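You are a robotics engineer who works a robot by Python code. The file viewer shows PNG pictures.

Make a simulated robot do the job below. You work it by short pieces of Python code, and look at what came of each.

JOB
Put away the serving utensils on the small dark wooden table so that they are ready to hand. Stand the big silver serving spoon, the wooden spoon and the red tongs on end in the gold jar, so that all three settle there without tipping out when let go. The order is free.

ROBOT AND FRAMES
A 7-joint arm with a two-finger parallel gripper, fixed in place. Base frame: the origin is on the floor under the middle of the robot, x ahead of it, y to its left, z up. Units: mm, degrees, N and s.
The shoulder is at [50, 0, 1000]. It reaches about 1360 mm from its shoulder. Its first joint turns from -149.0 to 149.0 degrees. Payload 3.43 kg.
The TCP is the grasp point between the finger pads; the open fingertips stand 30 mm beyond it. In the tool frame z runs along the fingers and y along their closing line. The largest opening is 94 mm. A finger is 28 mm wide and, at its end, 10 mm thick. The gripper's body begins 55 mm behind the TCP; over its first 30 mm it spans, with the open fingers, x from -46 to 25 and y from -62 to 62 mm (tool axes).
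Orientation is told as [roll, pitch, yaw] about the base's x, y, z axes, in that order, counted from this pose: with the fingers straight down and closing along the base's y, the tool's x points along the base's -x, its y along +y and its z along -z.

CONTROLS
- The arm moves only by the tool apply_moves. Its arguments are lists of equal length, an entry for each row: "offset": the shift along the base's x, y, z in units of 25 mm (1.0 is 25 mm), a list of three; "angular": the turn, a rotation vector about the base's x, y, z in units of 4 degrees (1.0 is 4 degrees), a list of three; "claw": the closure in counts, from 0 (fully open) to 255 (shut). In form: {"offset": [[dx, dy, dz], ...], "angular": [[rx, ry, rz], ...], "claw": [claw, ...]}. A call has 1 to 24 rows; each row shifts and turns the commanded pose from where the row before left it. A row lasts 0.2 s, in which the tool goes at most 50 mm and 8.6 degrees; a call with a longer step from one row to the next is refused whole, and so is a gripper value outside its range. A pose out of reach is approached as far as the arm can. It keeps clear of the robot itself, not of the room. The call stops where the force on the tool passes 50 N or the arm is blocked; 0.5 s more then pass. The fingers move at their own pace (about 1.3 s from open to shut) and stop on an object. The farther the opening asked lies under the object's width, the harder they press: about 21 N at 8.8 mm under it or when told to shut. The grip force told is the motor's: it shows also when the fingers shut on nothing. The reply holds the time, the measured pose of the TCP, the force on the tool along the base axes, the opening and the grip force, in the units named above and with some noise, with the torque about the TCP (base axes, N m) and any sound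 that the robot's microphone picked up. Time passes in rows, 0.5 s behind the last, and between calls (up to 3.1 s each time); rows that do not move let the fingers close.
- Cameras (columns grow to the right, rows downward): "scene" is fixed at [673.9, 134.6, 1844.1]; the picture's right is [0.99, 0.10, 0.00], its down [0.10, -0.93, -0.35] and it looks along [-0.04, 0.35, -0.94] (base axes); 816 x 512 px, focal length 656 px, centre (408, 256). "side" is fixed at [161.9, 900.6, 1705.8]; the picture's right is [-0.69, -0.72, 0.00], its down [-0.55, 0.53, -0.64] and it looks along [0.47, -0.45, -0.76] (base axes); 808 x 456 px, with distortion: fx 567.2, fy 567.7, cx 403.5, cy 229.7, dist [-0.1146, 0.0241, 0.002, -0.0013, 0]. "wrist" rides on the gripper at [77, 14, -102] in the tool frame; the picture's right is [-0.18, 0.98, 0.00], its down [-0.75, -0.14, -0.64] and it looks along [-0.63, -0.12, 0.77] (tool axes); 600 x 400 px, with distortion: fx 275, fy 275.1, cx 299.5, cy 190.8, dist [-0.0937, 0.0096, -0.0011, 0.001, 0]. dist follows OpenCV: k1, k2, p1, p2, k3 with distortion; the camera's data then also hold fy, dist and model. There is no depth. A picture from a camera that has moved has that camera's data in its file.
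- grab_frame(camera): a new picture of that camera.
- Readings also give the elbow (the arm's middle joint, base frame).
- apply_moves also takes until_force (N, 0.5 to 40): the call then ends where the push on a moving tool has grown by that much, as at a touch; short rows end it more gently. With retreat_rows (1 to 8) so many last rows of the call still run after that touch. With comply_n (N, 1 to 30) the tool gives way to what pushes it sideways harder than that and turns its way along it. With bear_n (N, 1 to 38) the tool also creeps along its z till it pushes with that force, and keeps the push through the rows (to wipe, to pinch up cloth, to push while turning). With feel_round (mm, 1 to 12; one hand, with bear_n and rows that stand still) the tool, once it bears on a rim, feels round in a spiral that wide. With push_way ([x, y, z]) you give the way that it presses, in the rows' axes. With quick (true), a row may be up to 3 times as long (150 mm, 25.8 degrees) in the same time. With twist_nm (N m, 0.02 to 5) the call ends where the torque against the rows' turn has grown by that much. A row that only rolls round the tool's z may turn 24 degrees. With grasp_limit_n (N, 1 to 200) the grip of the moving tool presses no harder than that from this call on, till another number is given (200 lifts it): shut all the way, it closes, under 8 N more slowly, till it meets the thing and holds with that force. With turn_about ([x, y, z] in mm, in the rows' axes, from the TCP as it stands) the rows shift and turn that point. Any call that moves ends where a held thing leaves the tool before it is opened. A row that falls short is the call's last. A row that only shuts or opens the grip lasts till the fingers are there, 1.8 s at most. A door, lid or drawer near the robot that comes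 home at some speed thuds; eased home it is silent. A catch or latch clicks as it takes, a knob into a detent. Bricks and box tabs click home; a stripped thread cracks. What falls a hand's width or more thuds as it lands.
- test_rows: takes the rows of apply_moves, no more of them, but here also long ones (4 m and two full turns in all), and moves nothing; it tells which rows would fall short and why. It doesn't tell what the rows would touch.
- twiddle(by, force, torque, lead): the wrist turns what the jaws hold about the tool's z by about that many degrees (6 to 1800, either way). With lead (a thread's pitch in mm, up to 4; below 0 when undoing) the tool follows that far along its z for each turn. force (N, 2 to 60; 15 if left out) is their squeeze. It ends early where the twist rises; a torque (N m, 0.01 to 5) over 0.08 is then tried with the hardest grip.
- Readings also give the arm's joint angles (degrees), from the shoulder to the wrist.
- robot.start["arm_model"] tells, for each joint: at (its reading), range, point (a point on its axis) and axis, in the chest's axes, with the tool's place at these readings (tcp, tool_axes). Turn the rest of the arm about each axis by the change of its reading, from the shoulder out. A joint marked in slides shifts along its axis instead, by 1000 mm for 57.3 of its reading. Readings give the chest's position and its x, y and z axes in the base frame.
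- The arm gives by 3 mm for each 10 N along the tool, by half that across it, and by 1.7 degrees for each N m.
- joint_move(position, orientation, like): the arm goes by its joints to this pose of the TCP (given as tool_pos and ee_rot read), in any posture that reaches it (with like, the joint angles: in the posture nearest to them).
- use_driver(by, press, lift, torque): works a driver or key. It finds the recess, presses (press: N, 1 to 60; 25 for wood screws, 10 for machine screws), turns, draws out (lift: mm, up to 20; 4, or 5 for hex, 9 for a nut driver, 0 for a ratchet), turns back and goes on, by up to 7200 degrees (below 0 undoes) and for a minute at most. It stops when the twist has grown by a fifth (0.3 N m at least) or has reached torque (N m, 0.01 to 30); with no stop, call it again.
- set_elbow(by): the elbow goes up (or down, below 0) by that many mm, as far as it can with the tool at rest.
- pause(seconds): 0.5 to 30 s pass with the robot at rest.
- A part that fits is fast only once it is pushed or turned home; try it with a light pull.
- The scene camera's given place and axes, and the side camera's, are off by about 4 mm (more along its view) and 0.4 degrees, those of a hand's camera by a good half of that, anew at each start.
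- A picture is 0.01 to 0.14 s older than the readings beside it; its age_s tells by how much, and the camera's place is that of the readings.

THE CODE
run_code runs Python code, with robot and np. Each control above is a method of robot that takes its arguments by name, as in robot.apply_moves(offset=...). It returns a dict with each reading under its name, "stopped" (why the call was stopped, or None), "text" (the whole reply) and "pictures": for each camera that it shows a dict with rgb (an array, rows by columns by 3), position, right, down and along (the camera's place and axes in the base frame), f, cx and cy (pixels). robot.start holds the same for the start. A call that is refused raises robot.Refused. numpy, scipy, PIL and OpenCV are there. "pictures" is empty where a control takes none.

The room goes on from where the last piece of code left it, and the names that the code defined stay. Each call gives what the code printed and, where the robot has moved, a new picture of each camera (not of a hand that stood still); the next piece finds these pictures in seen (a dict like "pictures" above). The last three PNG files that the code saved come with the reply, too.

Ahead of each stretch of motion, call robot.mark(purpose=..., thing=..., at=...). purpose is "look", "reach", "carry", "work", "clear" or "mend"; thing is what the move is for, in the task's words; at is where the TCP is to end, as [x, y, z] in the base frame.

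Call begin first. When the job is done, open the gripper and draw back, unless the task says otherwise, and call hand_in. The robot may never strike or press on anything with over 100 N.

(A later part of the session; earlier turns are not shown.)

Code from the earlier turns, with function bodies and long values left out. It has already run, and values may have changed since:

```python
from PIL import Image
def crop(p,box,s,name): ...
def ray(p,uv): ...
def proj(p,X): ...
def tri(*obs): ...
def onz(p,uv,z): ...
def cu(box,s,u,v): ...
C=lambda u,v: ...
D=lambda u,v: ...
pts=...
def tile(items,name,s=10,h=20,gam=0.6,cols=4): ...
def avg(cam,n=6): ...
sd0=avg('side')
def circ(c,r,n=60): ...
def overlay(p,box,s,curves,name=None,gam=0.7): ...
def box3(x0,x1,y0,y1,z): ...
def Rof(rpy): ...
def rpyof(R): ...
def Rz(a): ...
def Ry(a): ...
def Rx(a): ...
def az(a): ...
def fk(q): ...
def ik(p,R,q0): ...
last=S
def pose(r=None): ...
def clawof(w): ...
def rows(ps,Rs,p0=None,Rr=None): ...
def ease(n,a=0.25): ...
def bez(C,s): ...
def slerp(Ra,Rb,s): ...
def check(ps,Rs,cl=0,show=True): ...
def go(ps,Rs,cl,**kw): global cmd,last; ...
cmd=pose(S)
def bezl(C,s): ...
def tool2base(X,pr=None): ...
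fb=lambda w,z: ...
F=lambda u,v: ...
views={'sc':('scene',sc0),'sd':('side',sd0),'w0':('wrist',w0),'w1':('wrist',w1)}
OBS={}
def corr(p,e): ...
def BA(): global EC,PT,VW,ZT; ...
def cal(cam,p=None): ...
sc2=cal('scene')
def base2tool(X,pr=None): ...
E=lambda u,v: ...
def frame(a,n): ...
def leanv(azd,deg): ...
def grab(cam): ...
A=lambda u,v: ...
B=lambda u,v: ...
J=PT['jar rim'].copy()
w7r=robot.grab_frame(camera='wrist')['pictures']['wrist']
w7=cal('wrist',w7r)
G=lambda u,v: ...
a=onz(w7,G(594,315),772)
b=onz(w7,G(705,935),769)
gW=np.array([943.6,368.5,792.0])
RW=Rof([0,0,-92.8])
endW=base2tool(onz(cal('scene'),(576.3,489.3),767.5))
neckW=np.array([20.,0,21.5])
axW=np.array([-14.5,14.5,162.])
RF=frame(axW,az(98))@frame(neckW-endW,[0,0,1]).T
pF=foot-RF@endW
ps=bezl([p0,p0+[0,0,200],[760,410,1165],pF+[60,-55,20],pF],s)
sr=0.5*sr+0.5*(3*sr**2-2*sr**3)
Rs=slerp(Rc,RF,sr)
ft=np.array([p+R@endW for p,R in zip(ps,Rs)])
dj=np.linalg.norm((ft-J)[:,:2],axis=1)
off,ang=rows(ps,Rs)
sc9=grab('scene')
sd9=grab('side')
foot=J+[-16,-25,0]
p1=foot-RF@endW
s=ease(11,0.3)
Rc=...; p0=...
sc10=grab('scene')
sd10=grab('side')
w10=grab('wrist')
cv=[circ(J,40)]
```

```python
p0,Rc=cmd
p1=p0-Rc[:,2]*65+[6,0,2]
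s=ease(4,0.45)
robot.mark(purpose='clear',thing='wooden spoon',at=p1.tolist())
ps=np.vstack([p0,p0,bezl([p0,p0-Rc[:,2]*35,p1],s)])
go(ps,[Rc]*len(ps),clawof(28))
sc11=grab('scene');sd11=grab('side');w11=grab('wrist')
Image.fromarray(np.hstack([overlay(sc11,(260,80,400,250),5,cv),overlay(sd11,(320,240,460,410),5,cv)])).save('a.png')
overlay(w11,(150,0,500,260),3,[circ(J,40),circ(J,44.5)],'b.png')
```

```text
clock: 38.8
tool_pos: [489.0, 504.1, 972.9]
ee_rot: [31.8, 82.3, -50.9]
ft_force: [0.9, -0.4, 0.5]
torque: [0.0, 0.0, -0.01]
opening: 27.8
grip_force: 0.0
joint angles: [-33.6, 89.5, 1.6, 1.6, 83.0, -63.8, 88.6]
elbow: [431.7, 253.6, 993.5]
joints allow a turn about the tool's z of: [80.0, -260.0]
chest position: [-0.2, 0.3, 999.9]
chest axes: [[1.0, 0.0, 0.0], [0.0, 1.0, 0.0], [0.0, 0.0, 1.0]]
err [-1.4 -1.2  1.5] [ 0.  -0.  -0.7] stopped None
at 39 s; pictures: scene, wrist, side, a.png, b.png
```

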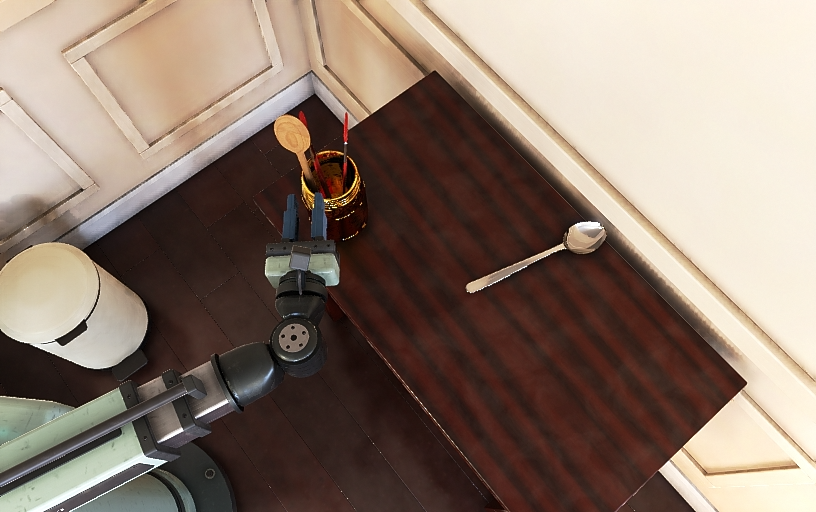

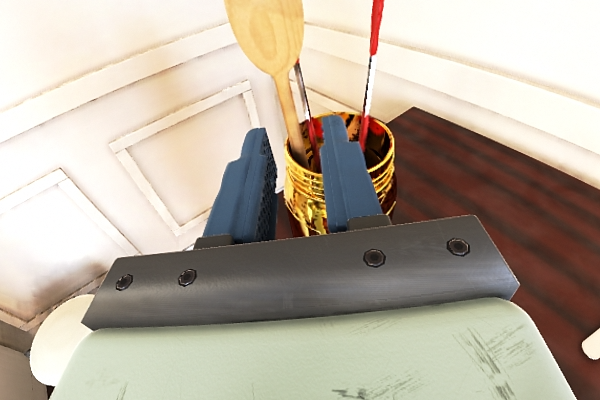

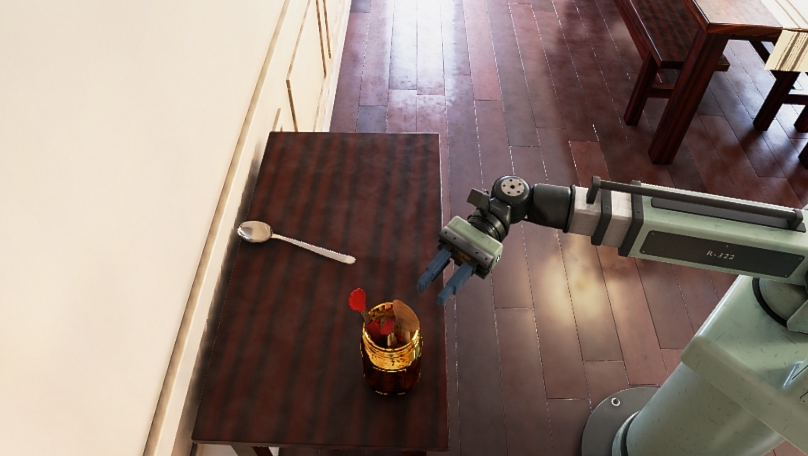

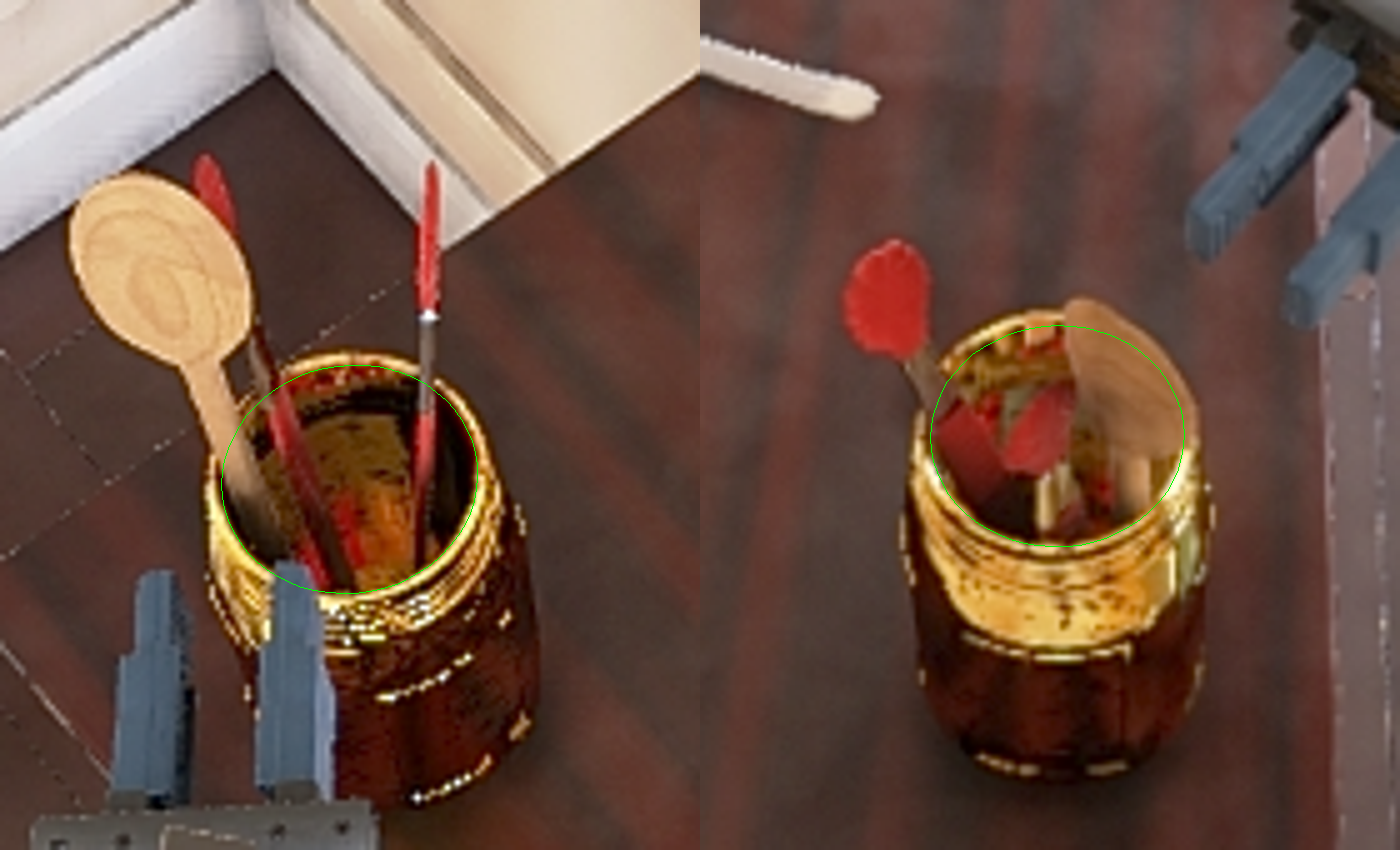

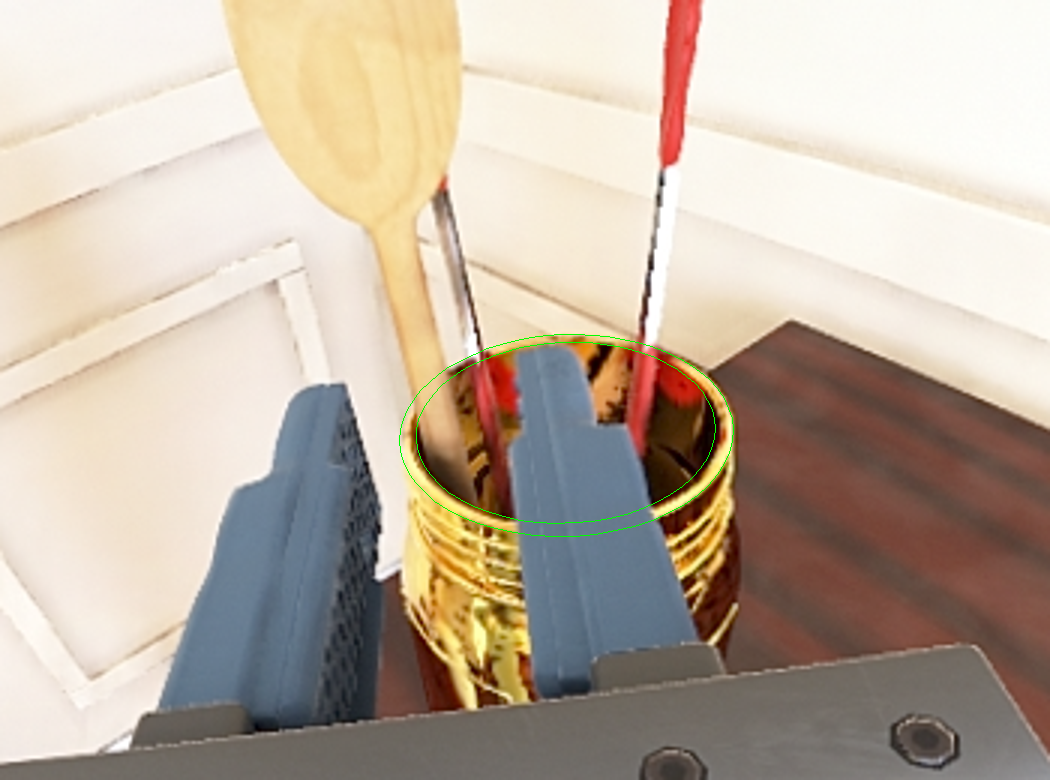

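```python
nW=np.array([1,1,0])/2**.5
print('table edge s',PT['table1']@nW,PT['table2']@nW)
scv=VW['sc']; sdv=VW['sd']
for uv in [(314.5,94),(347.5,129.5)]:
    X=onz(scv,uv,0); print('baseboard foot',X,X@nW)
def ons(p,uv,sv):
    o,d=ray(p,uv); return o+d*(sv-o@nW)/(d@nW)
for sv in (1120,1130,1140,1150,1160):
    print(sv,'rail top/bottom wrist',ons(w11,(450,56),sv)[2],ons(w11,(450,86),sv)[2],'scene',ons(scv,(600,181),sv)[2],ons(scv,(600,205),sv)[2])
uS=(PT['silver neck']-PT['silver end'])*[1,1,0]; LS=np.linalg.norm(uS); uS/=LS; aS=np.degrees(np.arctan2(uS[1],uS[0]))
gS=PT['silver neck']-uS*17; gS[2]=797; RS=Rof([0,0,aS]); print(gS,aS,LS,gS@nW)
p0,Rc=cmd; p1=gS+[0,0,45]-uS*8
s=ease(20,0.2)
ps=bezl([p0,p0+[150,-70,0],p1+[0,0,90]-uS*50,p1],s); Rs=slerp(Rc,RS,s)
check(ps,Rs)
pose2=(np.array([713.3,336.1,795.8]),Rof([.2,.1,-47.2]))
for z in (880,900,920,940): print(z,base2tool(onz(sc2,cu((360,250),6,583,838),z),pose2),base2tool(onz(sc2,cu((360,250),6,688,762),z),pose2))
```

```text
table edge s 1118.180377576267 1116.9310579243688
baseboard foot [ 245.1 1354.3    0. ] 1130.9075301576695
baseboard foot [ 371.  1231.5    0. ] 1133.141167107679
1120 rail top/bottom wrist 872.0243776355121 822.9152327823134 scene 889.0684855154076 833.0561246784862
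1130 rail top/bottom wrist 867.9950578936109 817.8328209038775 scene 871.6996554527454 814.6665917027515
1140 rail top/bottom wrist 863.9657381517097 812.7504090254417 scene 854.3308253900832 796.2770587270165
1150 rail top/bottom wrist 859.9364184098084 807.667997147006 scene 836.9619953274212 777.8875257512816
1160 rail top/bottom wrist 855.9070986679072 802.5855852685702 scene 819.593165264759 759.4979927755467
[889.  565.6 797. ] 29.156636870399982 188.25854278241812 1028.5278450788462
max step 27.694107150919027 7.9692561124067
[493.6 503.9 971.4] [-33.1  89.6   1.8   1.8  82.5 -65.4  88.1]
[503.1 499.8 971.3] [-32.   90.1   2.2   2.2  81.  -68.4  87. ]
[519.4 494.  970.9] [-30.5  90.8   2.8   2.8  78.5 -73.   84.9]
[542.8 487.8 969.9] [-28.8  91.8   3.6   3.6  75.1 -78.8  81.6]
[570.1 483.3 967.9] [-27.5  92.8   4.7   4.7  71.  -84.7  77.4]
[597.6 481.3 965.2] [-26.7  93.7   5.8   5.8  66.7 -89.8  72.8]
[625.  481.6 961.6] [-26.4  94.4   6.8   6.8  62.  -94.1  67.8]
[652.3 483.8 957.3] [-26.3  95.    7.9   7.9  57.1 -97.6  62.5]
[679.2 487.7 952.1] [ -26.6   95.5    8.9    8.9   51.9 -100.4   56.8]
[705.7 493.  945.9] [ -27.    95.8    9.8    9.8   46.3 -102.5   50.9]
[731.6 499.6 938.8] [ -27.7   96.    10.7   10.7   40.5 -103.8   44.8]
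[756.9 507.3 930.7] [ -28.4   96.1   11.5   11.5   34.6 -104.4   38.7]
[781.5 515.8 921.2] [ -29.2   96.    12.2   12.2   28.6 -104.2   32.5]
[805.3 525.  910.3] [ -30.1   95.7   12.9   12.9   22.6 -103.3   26.4]
[827.8 534.7 897.5] [ -31.1   95.2   13.4   13.4   16.7 -101.6   20.6]
[848.8 544.5 882.3] [-32.1  94.6  13.9  13.9  10.9 -99.3  14.9]
[865.3 552.7 866.6] [-32.9  93.8  14.2  14.2   6.  -96.6  10.3]
[875.3 558.  853.6] [-33.5  93.1  14.4  14.4   2.7 -94.4   7.2]
[880.5 560.8 845. ] [-33.9  92.6  14.4  14.4   0.7 -92.9   5.4]
[882.  561.7 842. ] [-34.   92.4  14.5  14.5   0.  -92.4   4.9]
every row is in reach
880 [-42.8 -16.4 -84.3] [-43.9  15.6 -84.2]
900 [ -44.4  -19.4 -104.3] [ -45.4   11.9 -104.2]
920 [ -46.   -22.4 -124.4] [ -47.     8.2 -124.3]
940 [ -47.6  -25.4 -144.4] [ -48.6    4.5 -144.3]
at 39 s; pictures: scene, wrist, side
```

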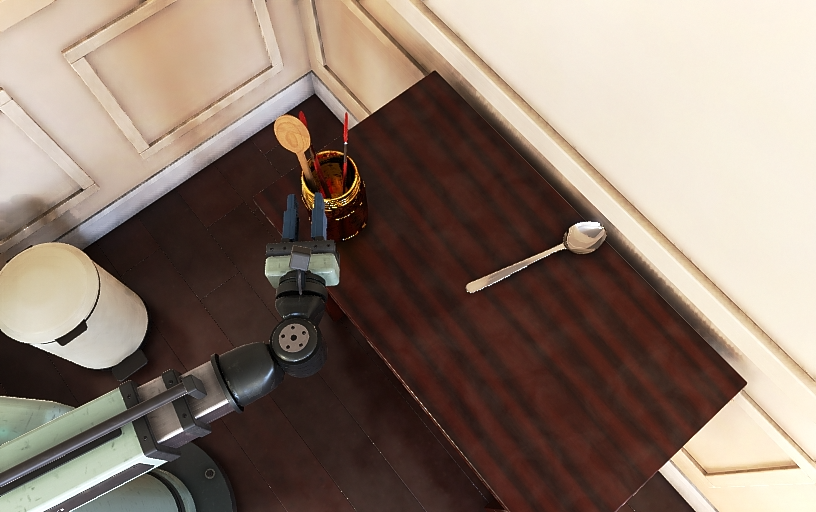

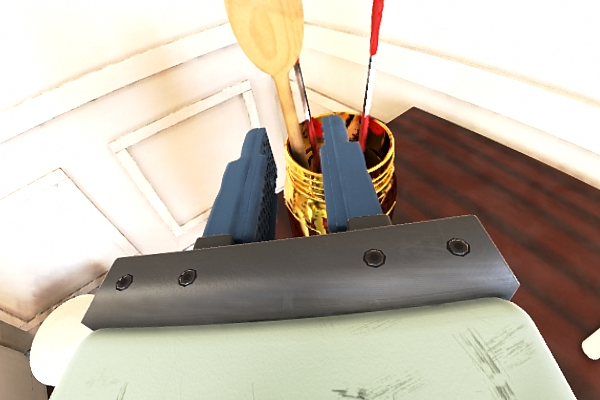

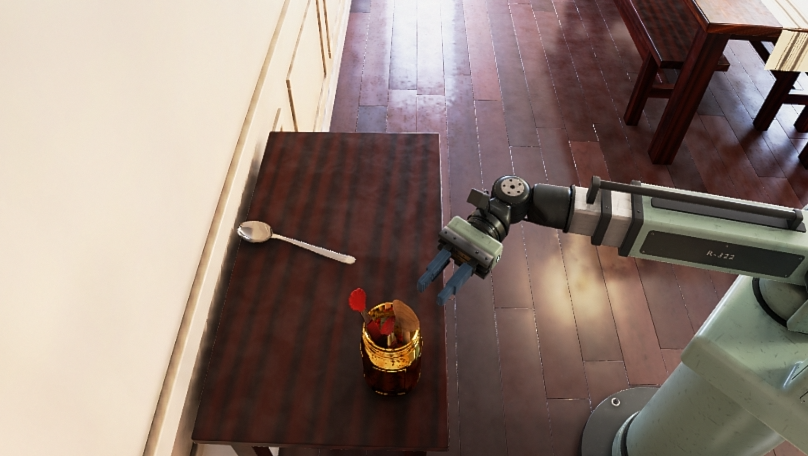

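```python
robot.mark(purpose='reach',thing='big silver serving spoon',at=gS.tolist())
go(ps,Rs,clawof(34))
w12r=robot.grab_frame(camera='wrist')['pictures']['wrist']; w12=cal('wrist',w12r)
overlay(w12,(150,0,450,260),4,[np.linspace(PT['silver end']+uS*80+[0,0,6],PT['silver neck'],10),PT['silver neck'][None],PT['silver tip'][None]],'a.png')
overlay(sd0,(228,205,368,280),8,[],'b.png')
```

```text
clock: 43.1
tool_pos: [881.8, 560.8, 841.6]
ee_rot: [0.4, -0.1, 29.4]
ft_force: [0.1, -0.2, -0.9]
torque: [-0.03, -0.02, -0.03]
opening: 33.9
grip_force: 0.1
joint angles: [-34.0, 92.4, 14.4, 14.4, 0.3, -92.2, 4.6]
elbow: [799.8, 505.1, 1038.7]
joints allow a turn about the tool's z of: [160.0, -170.0]
chest position: [-0.2, 0.3, 999.9]
chest axes: [[1.0, 0.0, 0.0], [0.0, 1.0, 0.0], [0.0, 0.0, 1.0]]
err [-0.2 -0.9 -0.4] [0.4 0.1 0.2] stopped None
at 43 s; pictures: scene, wrist, side, a.png, b.png
```

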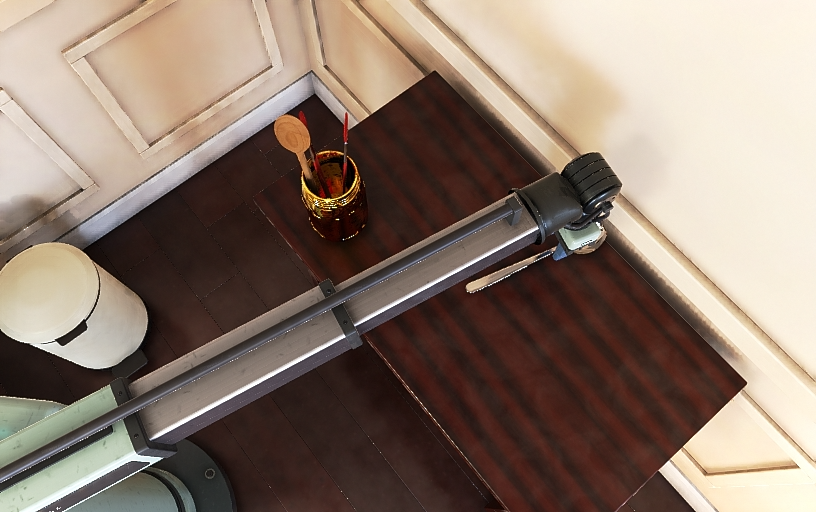

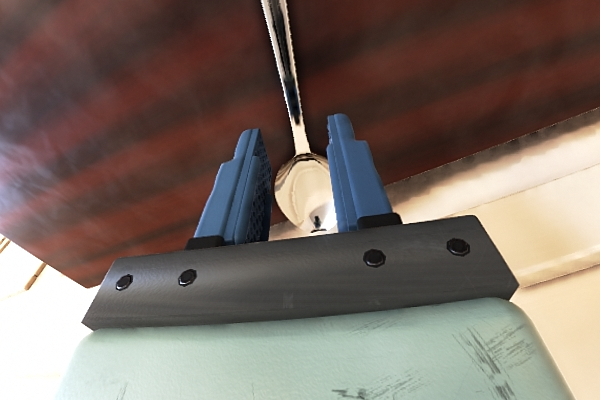

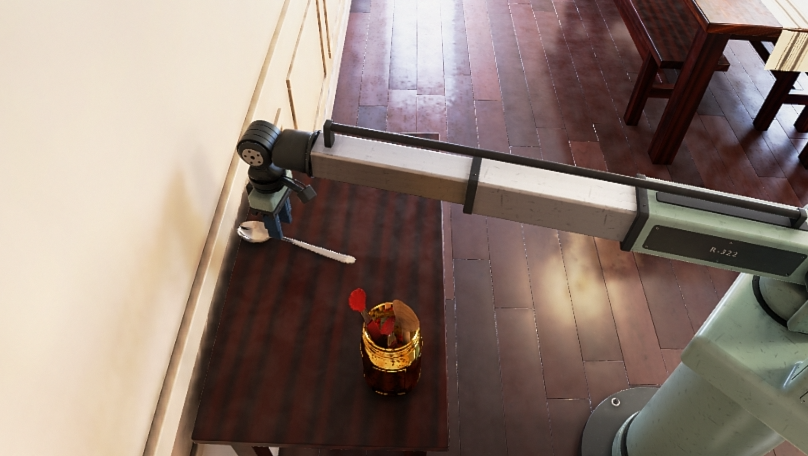

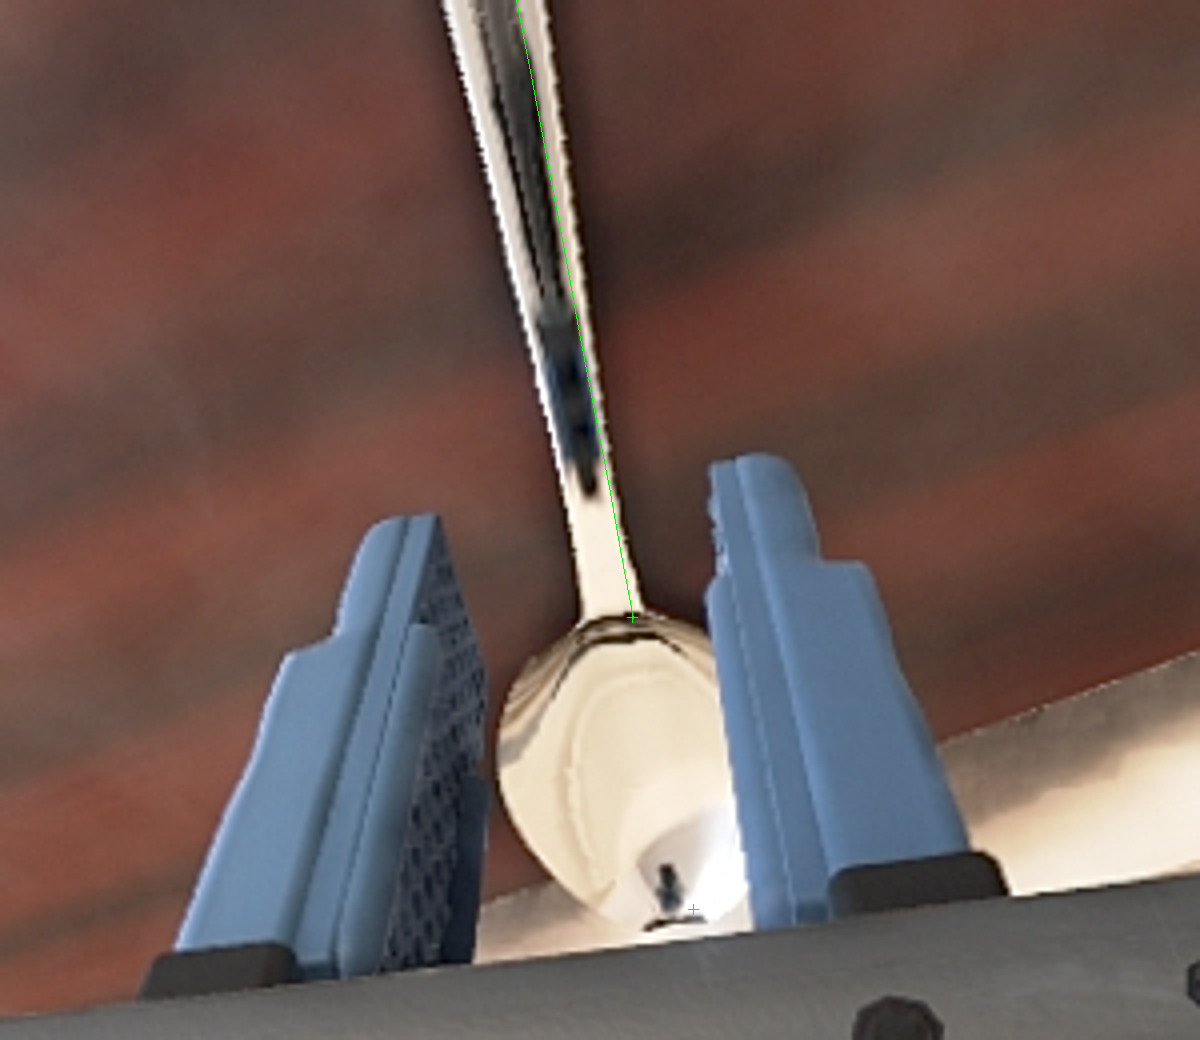

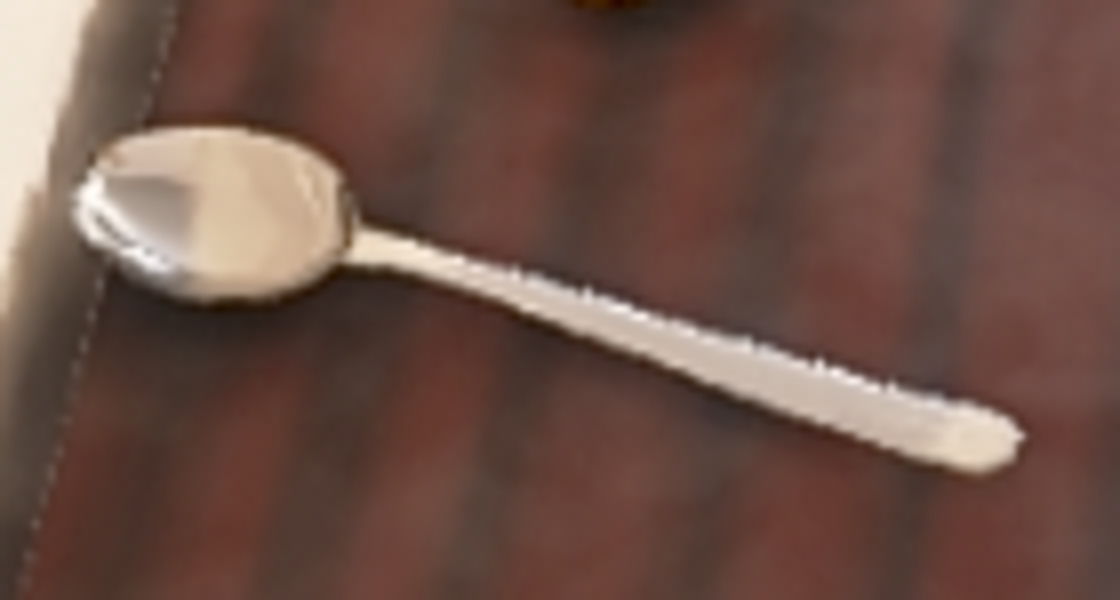

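```python
G=lambda u,v:cu((150,0),4,u,v)
print(tri((w12,G(611,614)),(VW['sd'],pts['silver neck'][1]),(VW['sc'],pts['silver neck'][0])))
a=onz(w12,G(611,614),779); b=onz(w12,G(495,0),773); print(a,b,np.degrees(np.arctan2(*(a-b)[[1,0]])))
print('width',np.linalg.norm(onz(w12,G(572,520),780)-onz(w12,G(622,512),780)))
gS=a-uS*19; gS[2]=797.5; RS=Rof([0,0,29.0]); print(gS)
p0,Rc=cmd
s=ease(5,0.4)
ps=np.vstack([bezl([p0,gS+[0,0,20],gS],s),gS,gS]); Rs=list(slerp(Rc,RS,s))+[RS,RS]
robot.mark(purpose='reach',thing='big silver serving spoon',at=gS.tolist())
go(ps,Rs,[clawof(34)]*6+[255],grasp_limit_n=18)
```

```text
(array([904.5, 572.6, 779.6]), [2.4, 1.1, 1.5])
[905.1 570.3 779. ] [823.8 526.  773. ] 28.58315073181313
width 8.263371943691652
[888.5 561.1 797.5]
clock: 45.4
tool_pos: [887.8, 560.7, 797.8]
ee_rot: [0.4, -0.2, 29.3]
ft_force: [-0.5, -0.4, -0.1]
mean force: [-0.12, -0.08, 0.0]
torque: [-0.04, 0.0, 0.04]
opening: 8.7
grip_force: 17.6
joint angles: [-33.8, 89.9, 14.6, 14.5, 0.3, -89.7, 4.5]
elbow: [807.1, 505.6, 1002.3]
joints allow a turn about the tool's z of: [160.0, -170.0]
chest position: [-0.2, 0.3, 999.9]
chest axes: [[1.0, 0.0, 0.0], [0.0, 1.0, 0.0], [0.0, 0.0, 1.0]]
err [-0.7 -0.4  0.3] [0.4 0.  0.3] stopped None
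at 45 s; pictures: scene, wrist, side
```

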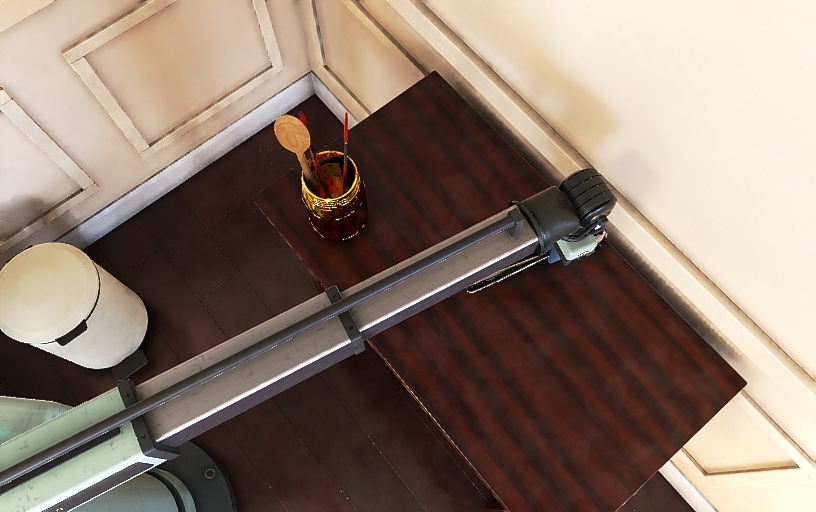

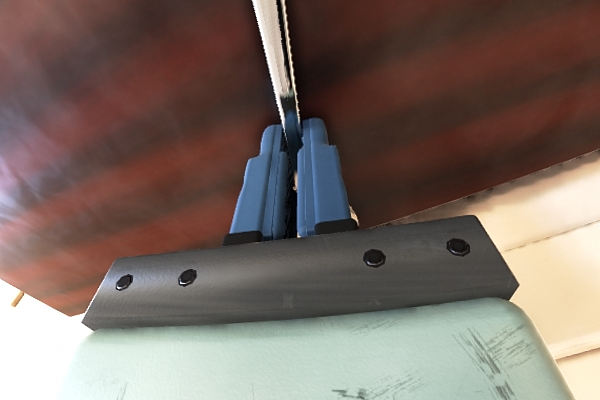

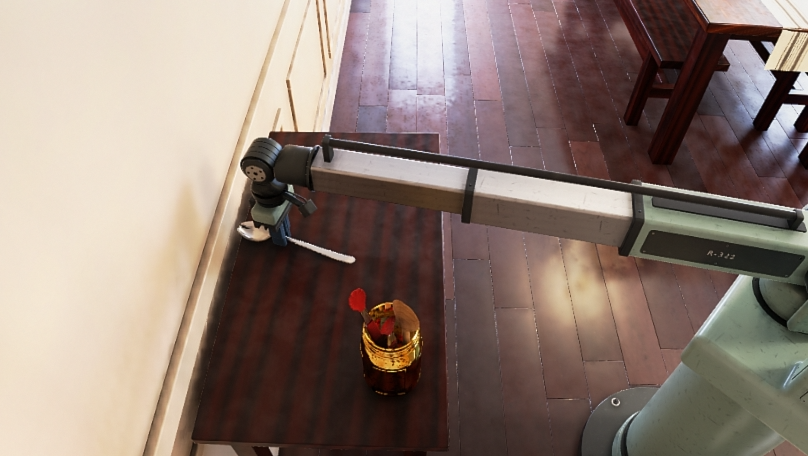

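```python
w13=seen['wrist']; pose13=pose()
endS=base2tool(PT['silver end']+[0.5,-1,-1]); neckS=np.array([-20.,0,18.5]); tipS=np.array([-105.,0,26]); print(endS)
axS=np.array([8.5,10.5,152.])
RF=frame(axS,az(76))@frame(neckS-endS,[0,0,1]).T
foot=J+[17,-17,0]; foot[2]=950
pF=foot-RF@endS; print(pF,rpyof(RF),RF[:,2]*100)
s=ease(22,0.22)
p0,Rc=cmd
ps=bezl([p0,p0+[0,0,150]-uS*70,[730,480,1150],pF+[60,-65,20],pF],s)
sr=np.clip((s-0.03)/0.88,0,1); sr=0.5*sr+0.5*(3*sr**2-2*sr**3)
Rs=slerp(Rc,RF,sr)
check(ps,Rs,255)
ft=np.array([p+R@endS for p,R in zip(ps,Rs)]); dj=np.linalg.norm((ft-J)[:,:2],axis=1)
tp_=np.array([p+R@tipS for p,R in zip(ps,Rs)]); cm=np.array([p+R@[85,14,-105] for p,R in zip(ps,Rs)])
print(np.c_[ft-[J[0],J[1],0],dj,tp_@nW,tp_[:,2],np.linalg.norm((cm-J)[:,:2],axis=1)])
```

```text
[168.    2.8  31.7]
[ 527.3  572.4 1120.8] [  8.7 -81.3  67.5] [ 23.4  96.1 -15. ]
max step 32.14647968430571 7.56359878297987
[887.3 560.4 800.5] [-33.8  90.1  14.5  14.5   0.  -90.1   4.8]
[883.6 558.3 809.5] [-33.8  90.6  14.4  14.4   0.  -90.6   4.8]
[877.3 554.9 824.5] [-33.8  91.4  14.1  14.1   0.4 -90.3   4.2]
[868.3 550.2 845.4] [-33.6  92.7  13.6  13.6   1.3 -89.1   2.9]
[856.1 544.2 872.1] [-33.4  94.3  12.9  12.9   2.9 -87.    0.9]
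[842.3 538.  900.4] [-33.1  96.   12.1  12.1   5.1 -84.1  -1.8]
[827.6 532.  928.4] [-32.7  97.6  11.2  11.2   7.8 -80.7  -4.9]
[811.8 526.5 955.8] [-32.3  99.2  10.3  10.3  11.2 -77.   -8.6]
[794.7 521.3 982.5] [-31.8 100.7   9.5   9.5  15.2 -73.1 -12.7]
[ 776.3  516.8 1008.5] [-31.3 102.    8.6   8.6  19.9 -69.2 -17.3]
[ 756.2  513.2 1033.3] [-30.9 103.1   7.8   7.8  25.2 -65.5 -22.4]
[ 734.2  510.5 1056.6] [-30.6 104.1   7.    7.   30.9 -62.1 -27.8]
[ 710.2  509.3 1077.9] [-30.6 104.9   6.2   6.2  36.9 -59.  -33.4]
[ 684.1  509.9 1096.6] [-30.8 105.5   5.5   5.5  42.9 -56.2 -39. ]
[ 655.9  512.9 1111.7] [-31.5 105.9   4.8   4.8  48.6 -53.7 -44.4]
[ 626.3  518.9 1122.4] [-32.7 106.    4.1   4.1  53.7 -51.2 -49.4]
[ 596.1  528.4 1128.1] [-34.4 105.7   3.5   3.5  58.  -48.7 -53.8]
[ 569.   540.9 1128.6] [-36.5 105.3   3.1   3.1  61.1 -46.2 -57.3]
[ 549.4  553.1 1126.3] [-38.6 105.1   2.9   2.9  60.1 -44.3 -56.5]
[ 536.6  563.3 1123.5] [-40.2 105.    2.7   2.7  59.  -42.9 -55.5]
[ 529.6  570.  1121.5] [-41.1 104.8   2.7   2.7  58.4 -42.  -55. ]
[ 527.3  572.4 1120.8] [-41.5 104.7   2.7   2.7  58.2 -41.7 -54.9]
every row is in reach
[[ 233.7 -115.6  768.8  260.7 1124.6  774.5  307.9]
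 [ 230.  -117.6  777.8  258.3 1120.5  783.5  304.8]
 [ 224.9 -121.9  789.6  255.8 1114.5  800.6  299. ]
 [ 218.6 -128.3  803.6  253.4 1106.3  825.9  291.1]
 [ 211.  -136.1  819.7  251.1 1095.3  859.5  281.4]
 [ 203.7 -143.6  834.8  249.3 1082.7  896.9  272.4]
 [ 197.2 -149.6  848.2  247.6 1068.6  935.2  264.9]
 [ 191.3 -153.5  860.5  245.2 1052.6  974.   259.3]
 [ 185.6 -154.8  872.2  241.7 1034.5 1012.7  255.1]
 [ 179.6 -153.4  883.9  236.2 1014.  1050.6  251.7]
 [ 172.7 -149.1  895.9  228.1  991.2 1087.   248.3]
 [ 164.1 -141.9  908.4  217.   966.4 1121.   243.9]
 [ 153.2 -132.1  921.1  202.3  940.  1151.9  237.7]
 [ 139.4 -119.8  933.4  183.8  912.8 1178.7  228.8]
 [ 122.3 -105.1  944.4  161.3  885.9 1200.4  217. ]
 [ 102.2  -88.1  952.8  134.9  860.4 1216.2  202.2]
 [  79.8  -68.9  957.4  105.4  838.2 1225.4  184.7]
 [  58.2  -49.2  957.9   76.2  822.  1228.3  166.9]
 [  39.1  -36.3  955.6   53.3  816.2 1226.2  153.3]
 [  26.3  -26.1  952.8   37.   814.4 1223.4  143.6]
 [  19.2  -19.4  950.7   27.3  814.1 1221.4  137.7]
 [  17.   -17.   950.    24.   814.2 1220.7  135.7]]
at 45 s; pictures: scene, wrist, side
```

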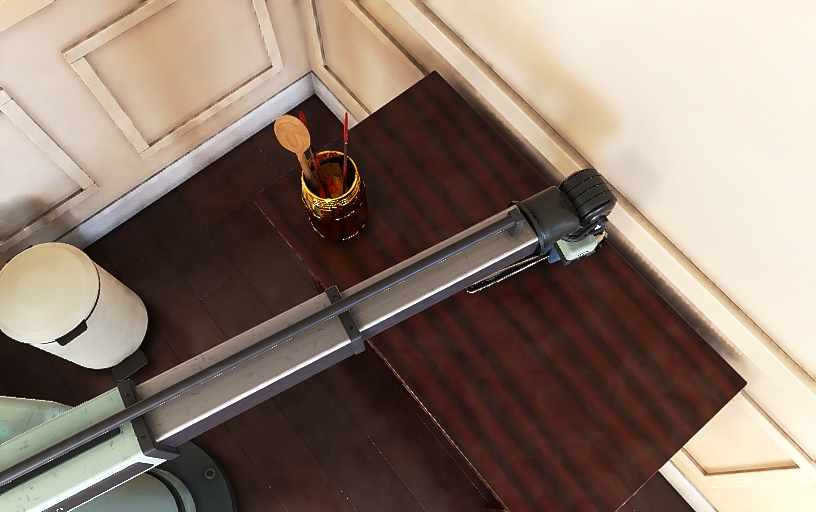

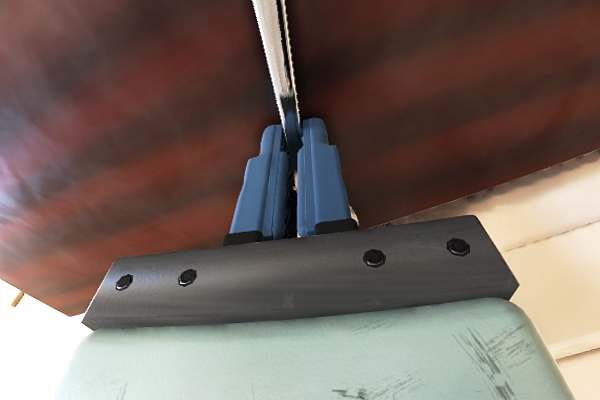

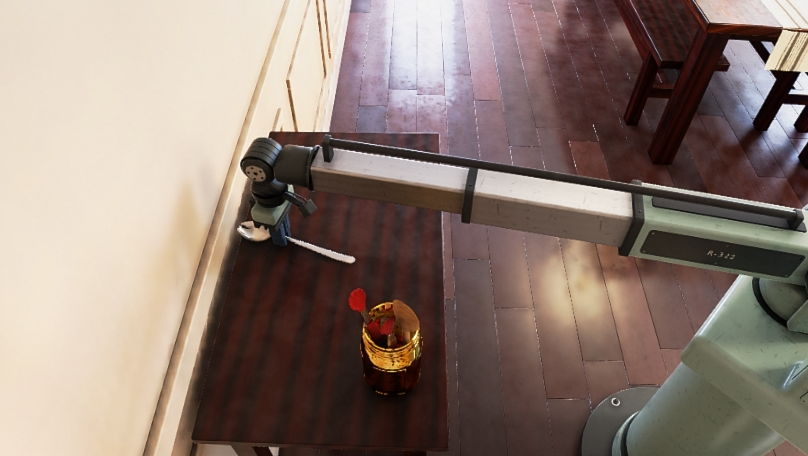

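```python
robot.mark(purpose='carry',thing='big silver serving spoon',at=(pF+[4,-4,-173]).tolist())
go(ps,Rs,255)
sc14=grab('scene');sd14=grab('side');w14=grab('wrist')
cv=[circ(J,40),tool2base(endS),tool2base(neckS),tool2base(tipS)]
Image.fromarray(np.hstack([overlay(sc14,(265,30,405,250),5,cv),overlay(sd14,(320,160,460,380),5,cv)])).save('a.png')
```

```text
clock: 50.1
tool_pos: [525.6, 571.8, 1121.0]
ee_rot: [9.1, -81.3, 67.6]
ft_force: [1.0, -0.1, -0.5]
torque: [-0.02, 0.0, 0.04]
opening: 8.6
grip_force: 16.9
joint angles: [-41.5, 104.7, 2.7, 2.7, 58.7, -41.9, -55.4]
elbow: [406.4, 314.0, 1122.1]
joints allow a turn about the tool's z of: [220.0, -110.0]
chest position: [-0.2, 0.3, 999.9]
chest axes: [[1.0, 0.0, 0.0], [0.0, 1.0, 0.0], [0.0, 0.0, 1.0]]
err [-1.7 -0.6  0.2] [0.  0.1 0.5] stopped None
at 50 s; pictures: scene, wrist, side, a.png
```

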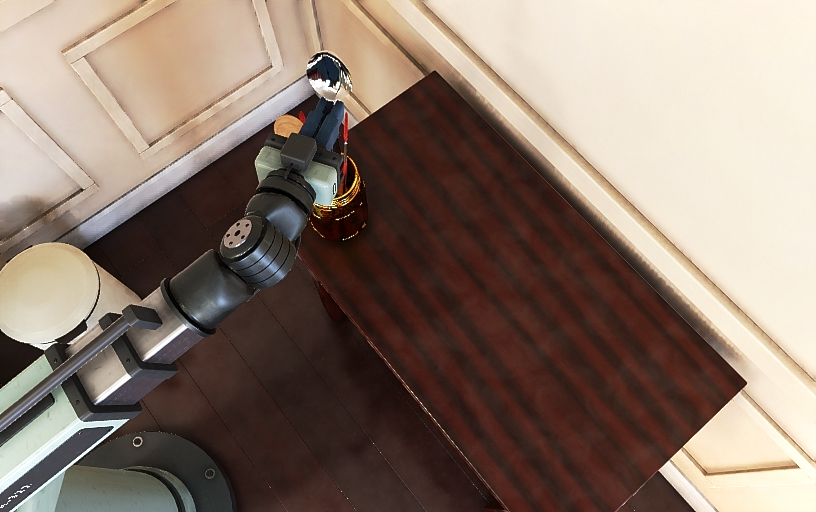

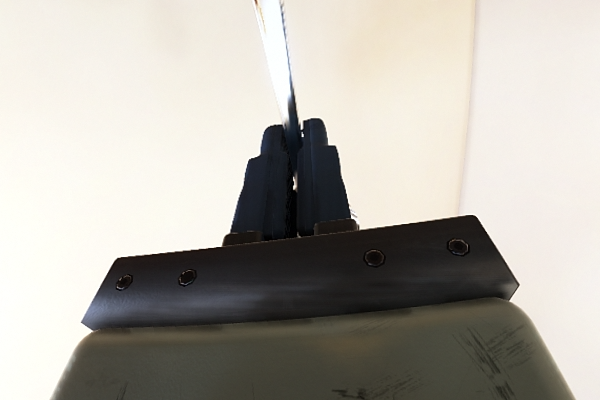

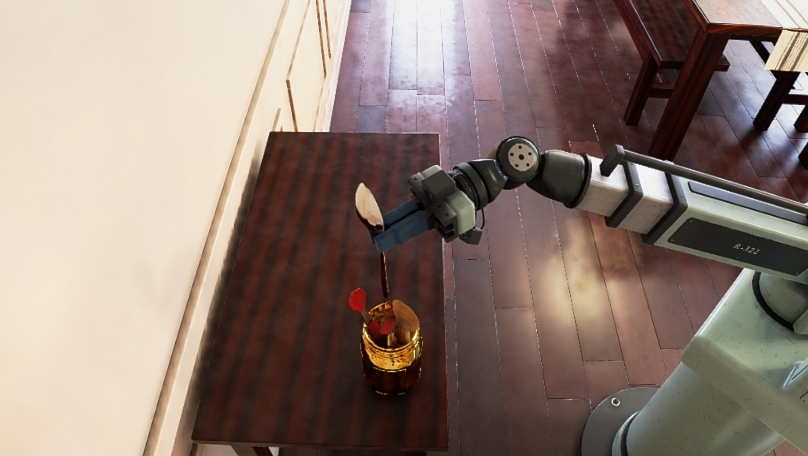

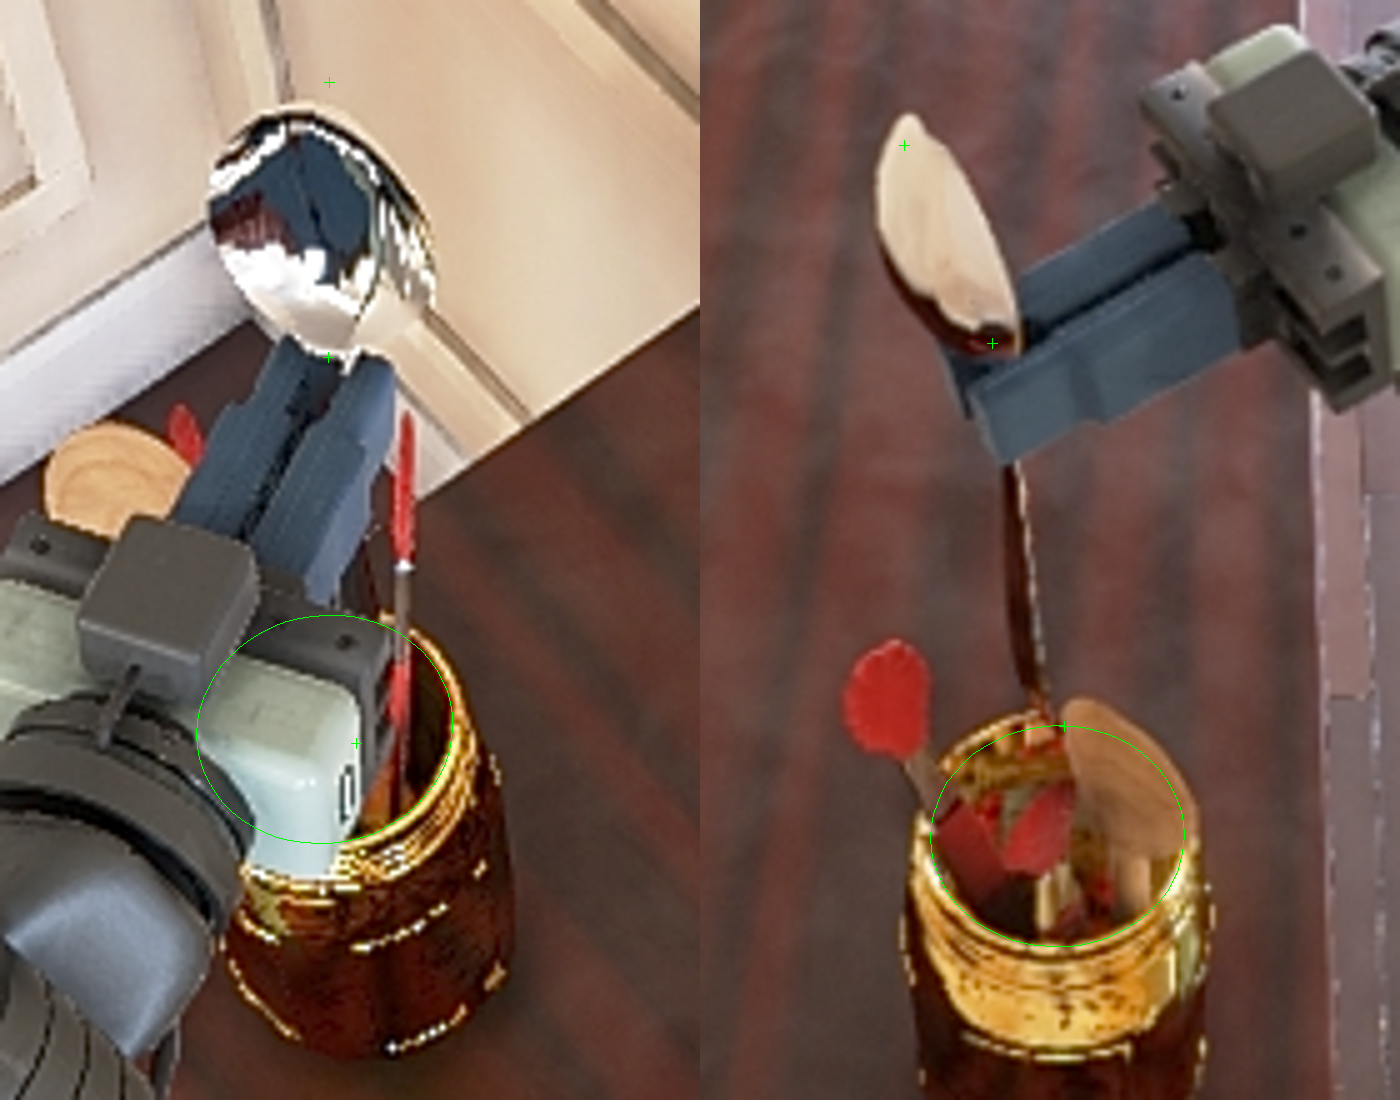

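```python
def ontoolz(p,uv,z):
    o,d=ray(p,uv); P_,R_=pose(); o=(o-P_)@R_; d=d@R_; return o+d*(z-o[2])/d[2]
print(ontoolz(w14,(267,0),26),ontoolz(w14,(290,120),19))
endS2=np.array([168,2,34.5])
p0,Rc=cmd
foot=J+[21,-20.5,0]; p1=foot-RF@endS2
low=min((RF@[14.5,y,30])[2] for y in (-30,30))
p1[2]=J[2]+4-low; print(p1,p1+RF@endS2-[J[0],J[1],0],p1+RF@[22,0,22]-[J[0],J[1],0])
s=ease(10,0.3)
pa=p1+[0,0,18]
go(bezl([p0,p0+[1,0,-60],pa+[0,0,60],pa],s),slerp(Rc,RF,s),255)
print(tool2base(endS2)-[J[0],J[1],0])
if last['stopped'] is None and np.linalg.norm(last['ft_force'])<3:
    p0,Rc=cmd; dz=p1[2]-pose()[0][2]
    go([p0+[0,0,dz*i/6] for i in range(1,7)],[Rc]*6,255,until_force=2.0)
print(tool2base(endS2)-[J[0],J[1],0])
sc15=grab('scene');sd15=grab('side');w15=grab('wrist')
cv=[circ(J,40)]
Image.fromarray(np.hstack([overlay(sc15,(260,80,400,250),5,cv),overlay(sd15,(320,240,460,410),5,cv)])).save('a.png')
```

```text
[69.4  1.2 26. ] [20.   0.7 19. ]
[529.9 566.3 948. ] [ 21.  -20.5 776.8] [ 28.5 -12.6 923. ]
clock: 52.5
tool_pos: [528.7, 568.2, 966.5]
ee_rot: [8.9, -81.4, 67.8]
ft_force: [-0.1, -0.7, -0.5]
torque: [-0.04, 0.01, 0.01]
opening: 8.6
grip_force: 17.1
joint angles: [-40.8, 89.6, 2.1, 2.1, 76.2, -36.7, -77.8]
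elbow: [407.5, 307.1, 996.1]
joints allow a turn about the tool's z of: [250.0, -90.0]
chest position: [-0.2, 0.3, 999.9]
chest axes: [[1.0, 0.0, 0.0], [0.0, 1.0, 0.0], [0.0, 0.0, 1.0]]
err [-1.2  1.9  0.5] [ 0.1 -0.   0.5] stopped None
[[ 19.7 -18.3 795.3]]
clock: 54.2
tool_pos: [529.8, 567.8, 947.6]
ee_rot: [8.9, -81.4, 67.7]
ft_force: [0.2, 0.2, -0.7]
torque: [0.02, 0.02, 0.0]
opening: 8.6
grip_force: 17.2
joint angles: [-40.8, 87.7, 2.1, 2.1, 78.8, -36.2, -81.0]
elbow: [406.7, 310.0, 979.9]
joints allow a turn about the tool's z of: [250.0, -90.0]
chest position: [-0.2, 0.3, 999.9]
chest axes: [[1.0, 0.0, 0.0], [0.0, 1.0, 0.0], [0.0, 0.0, 1.0]]
err [-0.1  1.5  0.1] [ 0.1 -0.   0.4] stopped None
[[ 20.9 -18.7 776.4]]
at 54 s; pictures: scene, wrist, side, a.png
```

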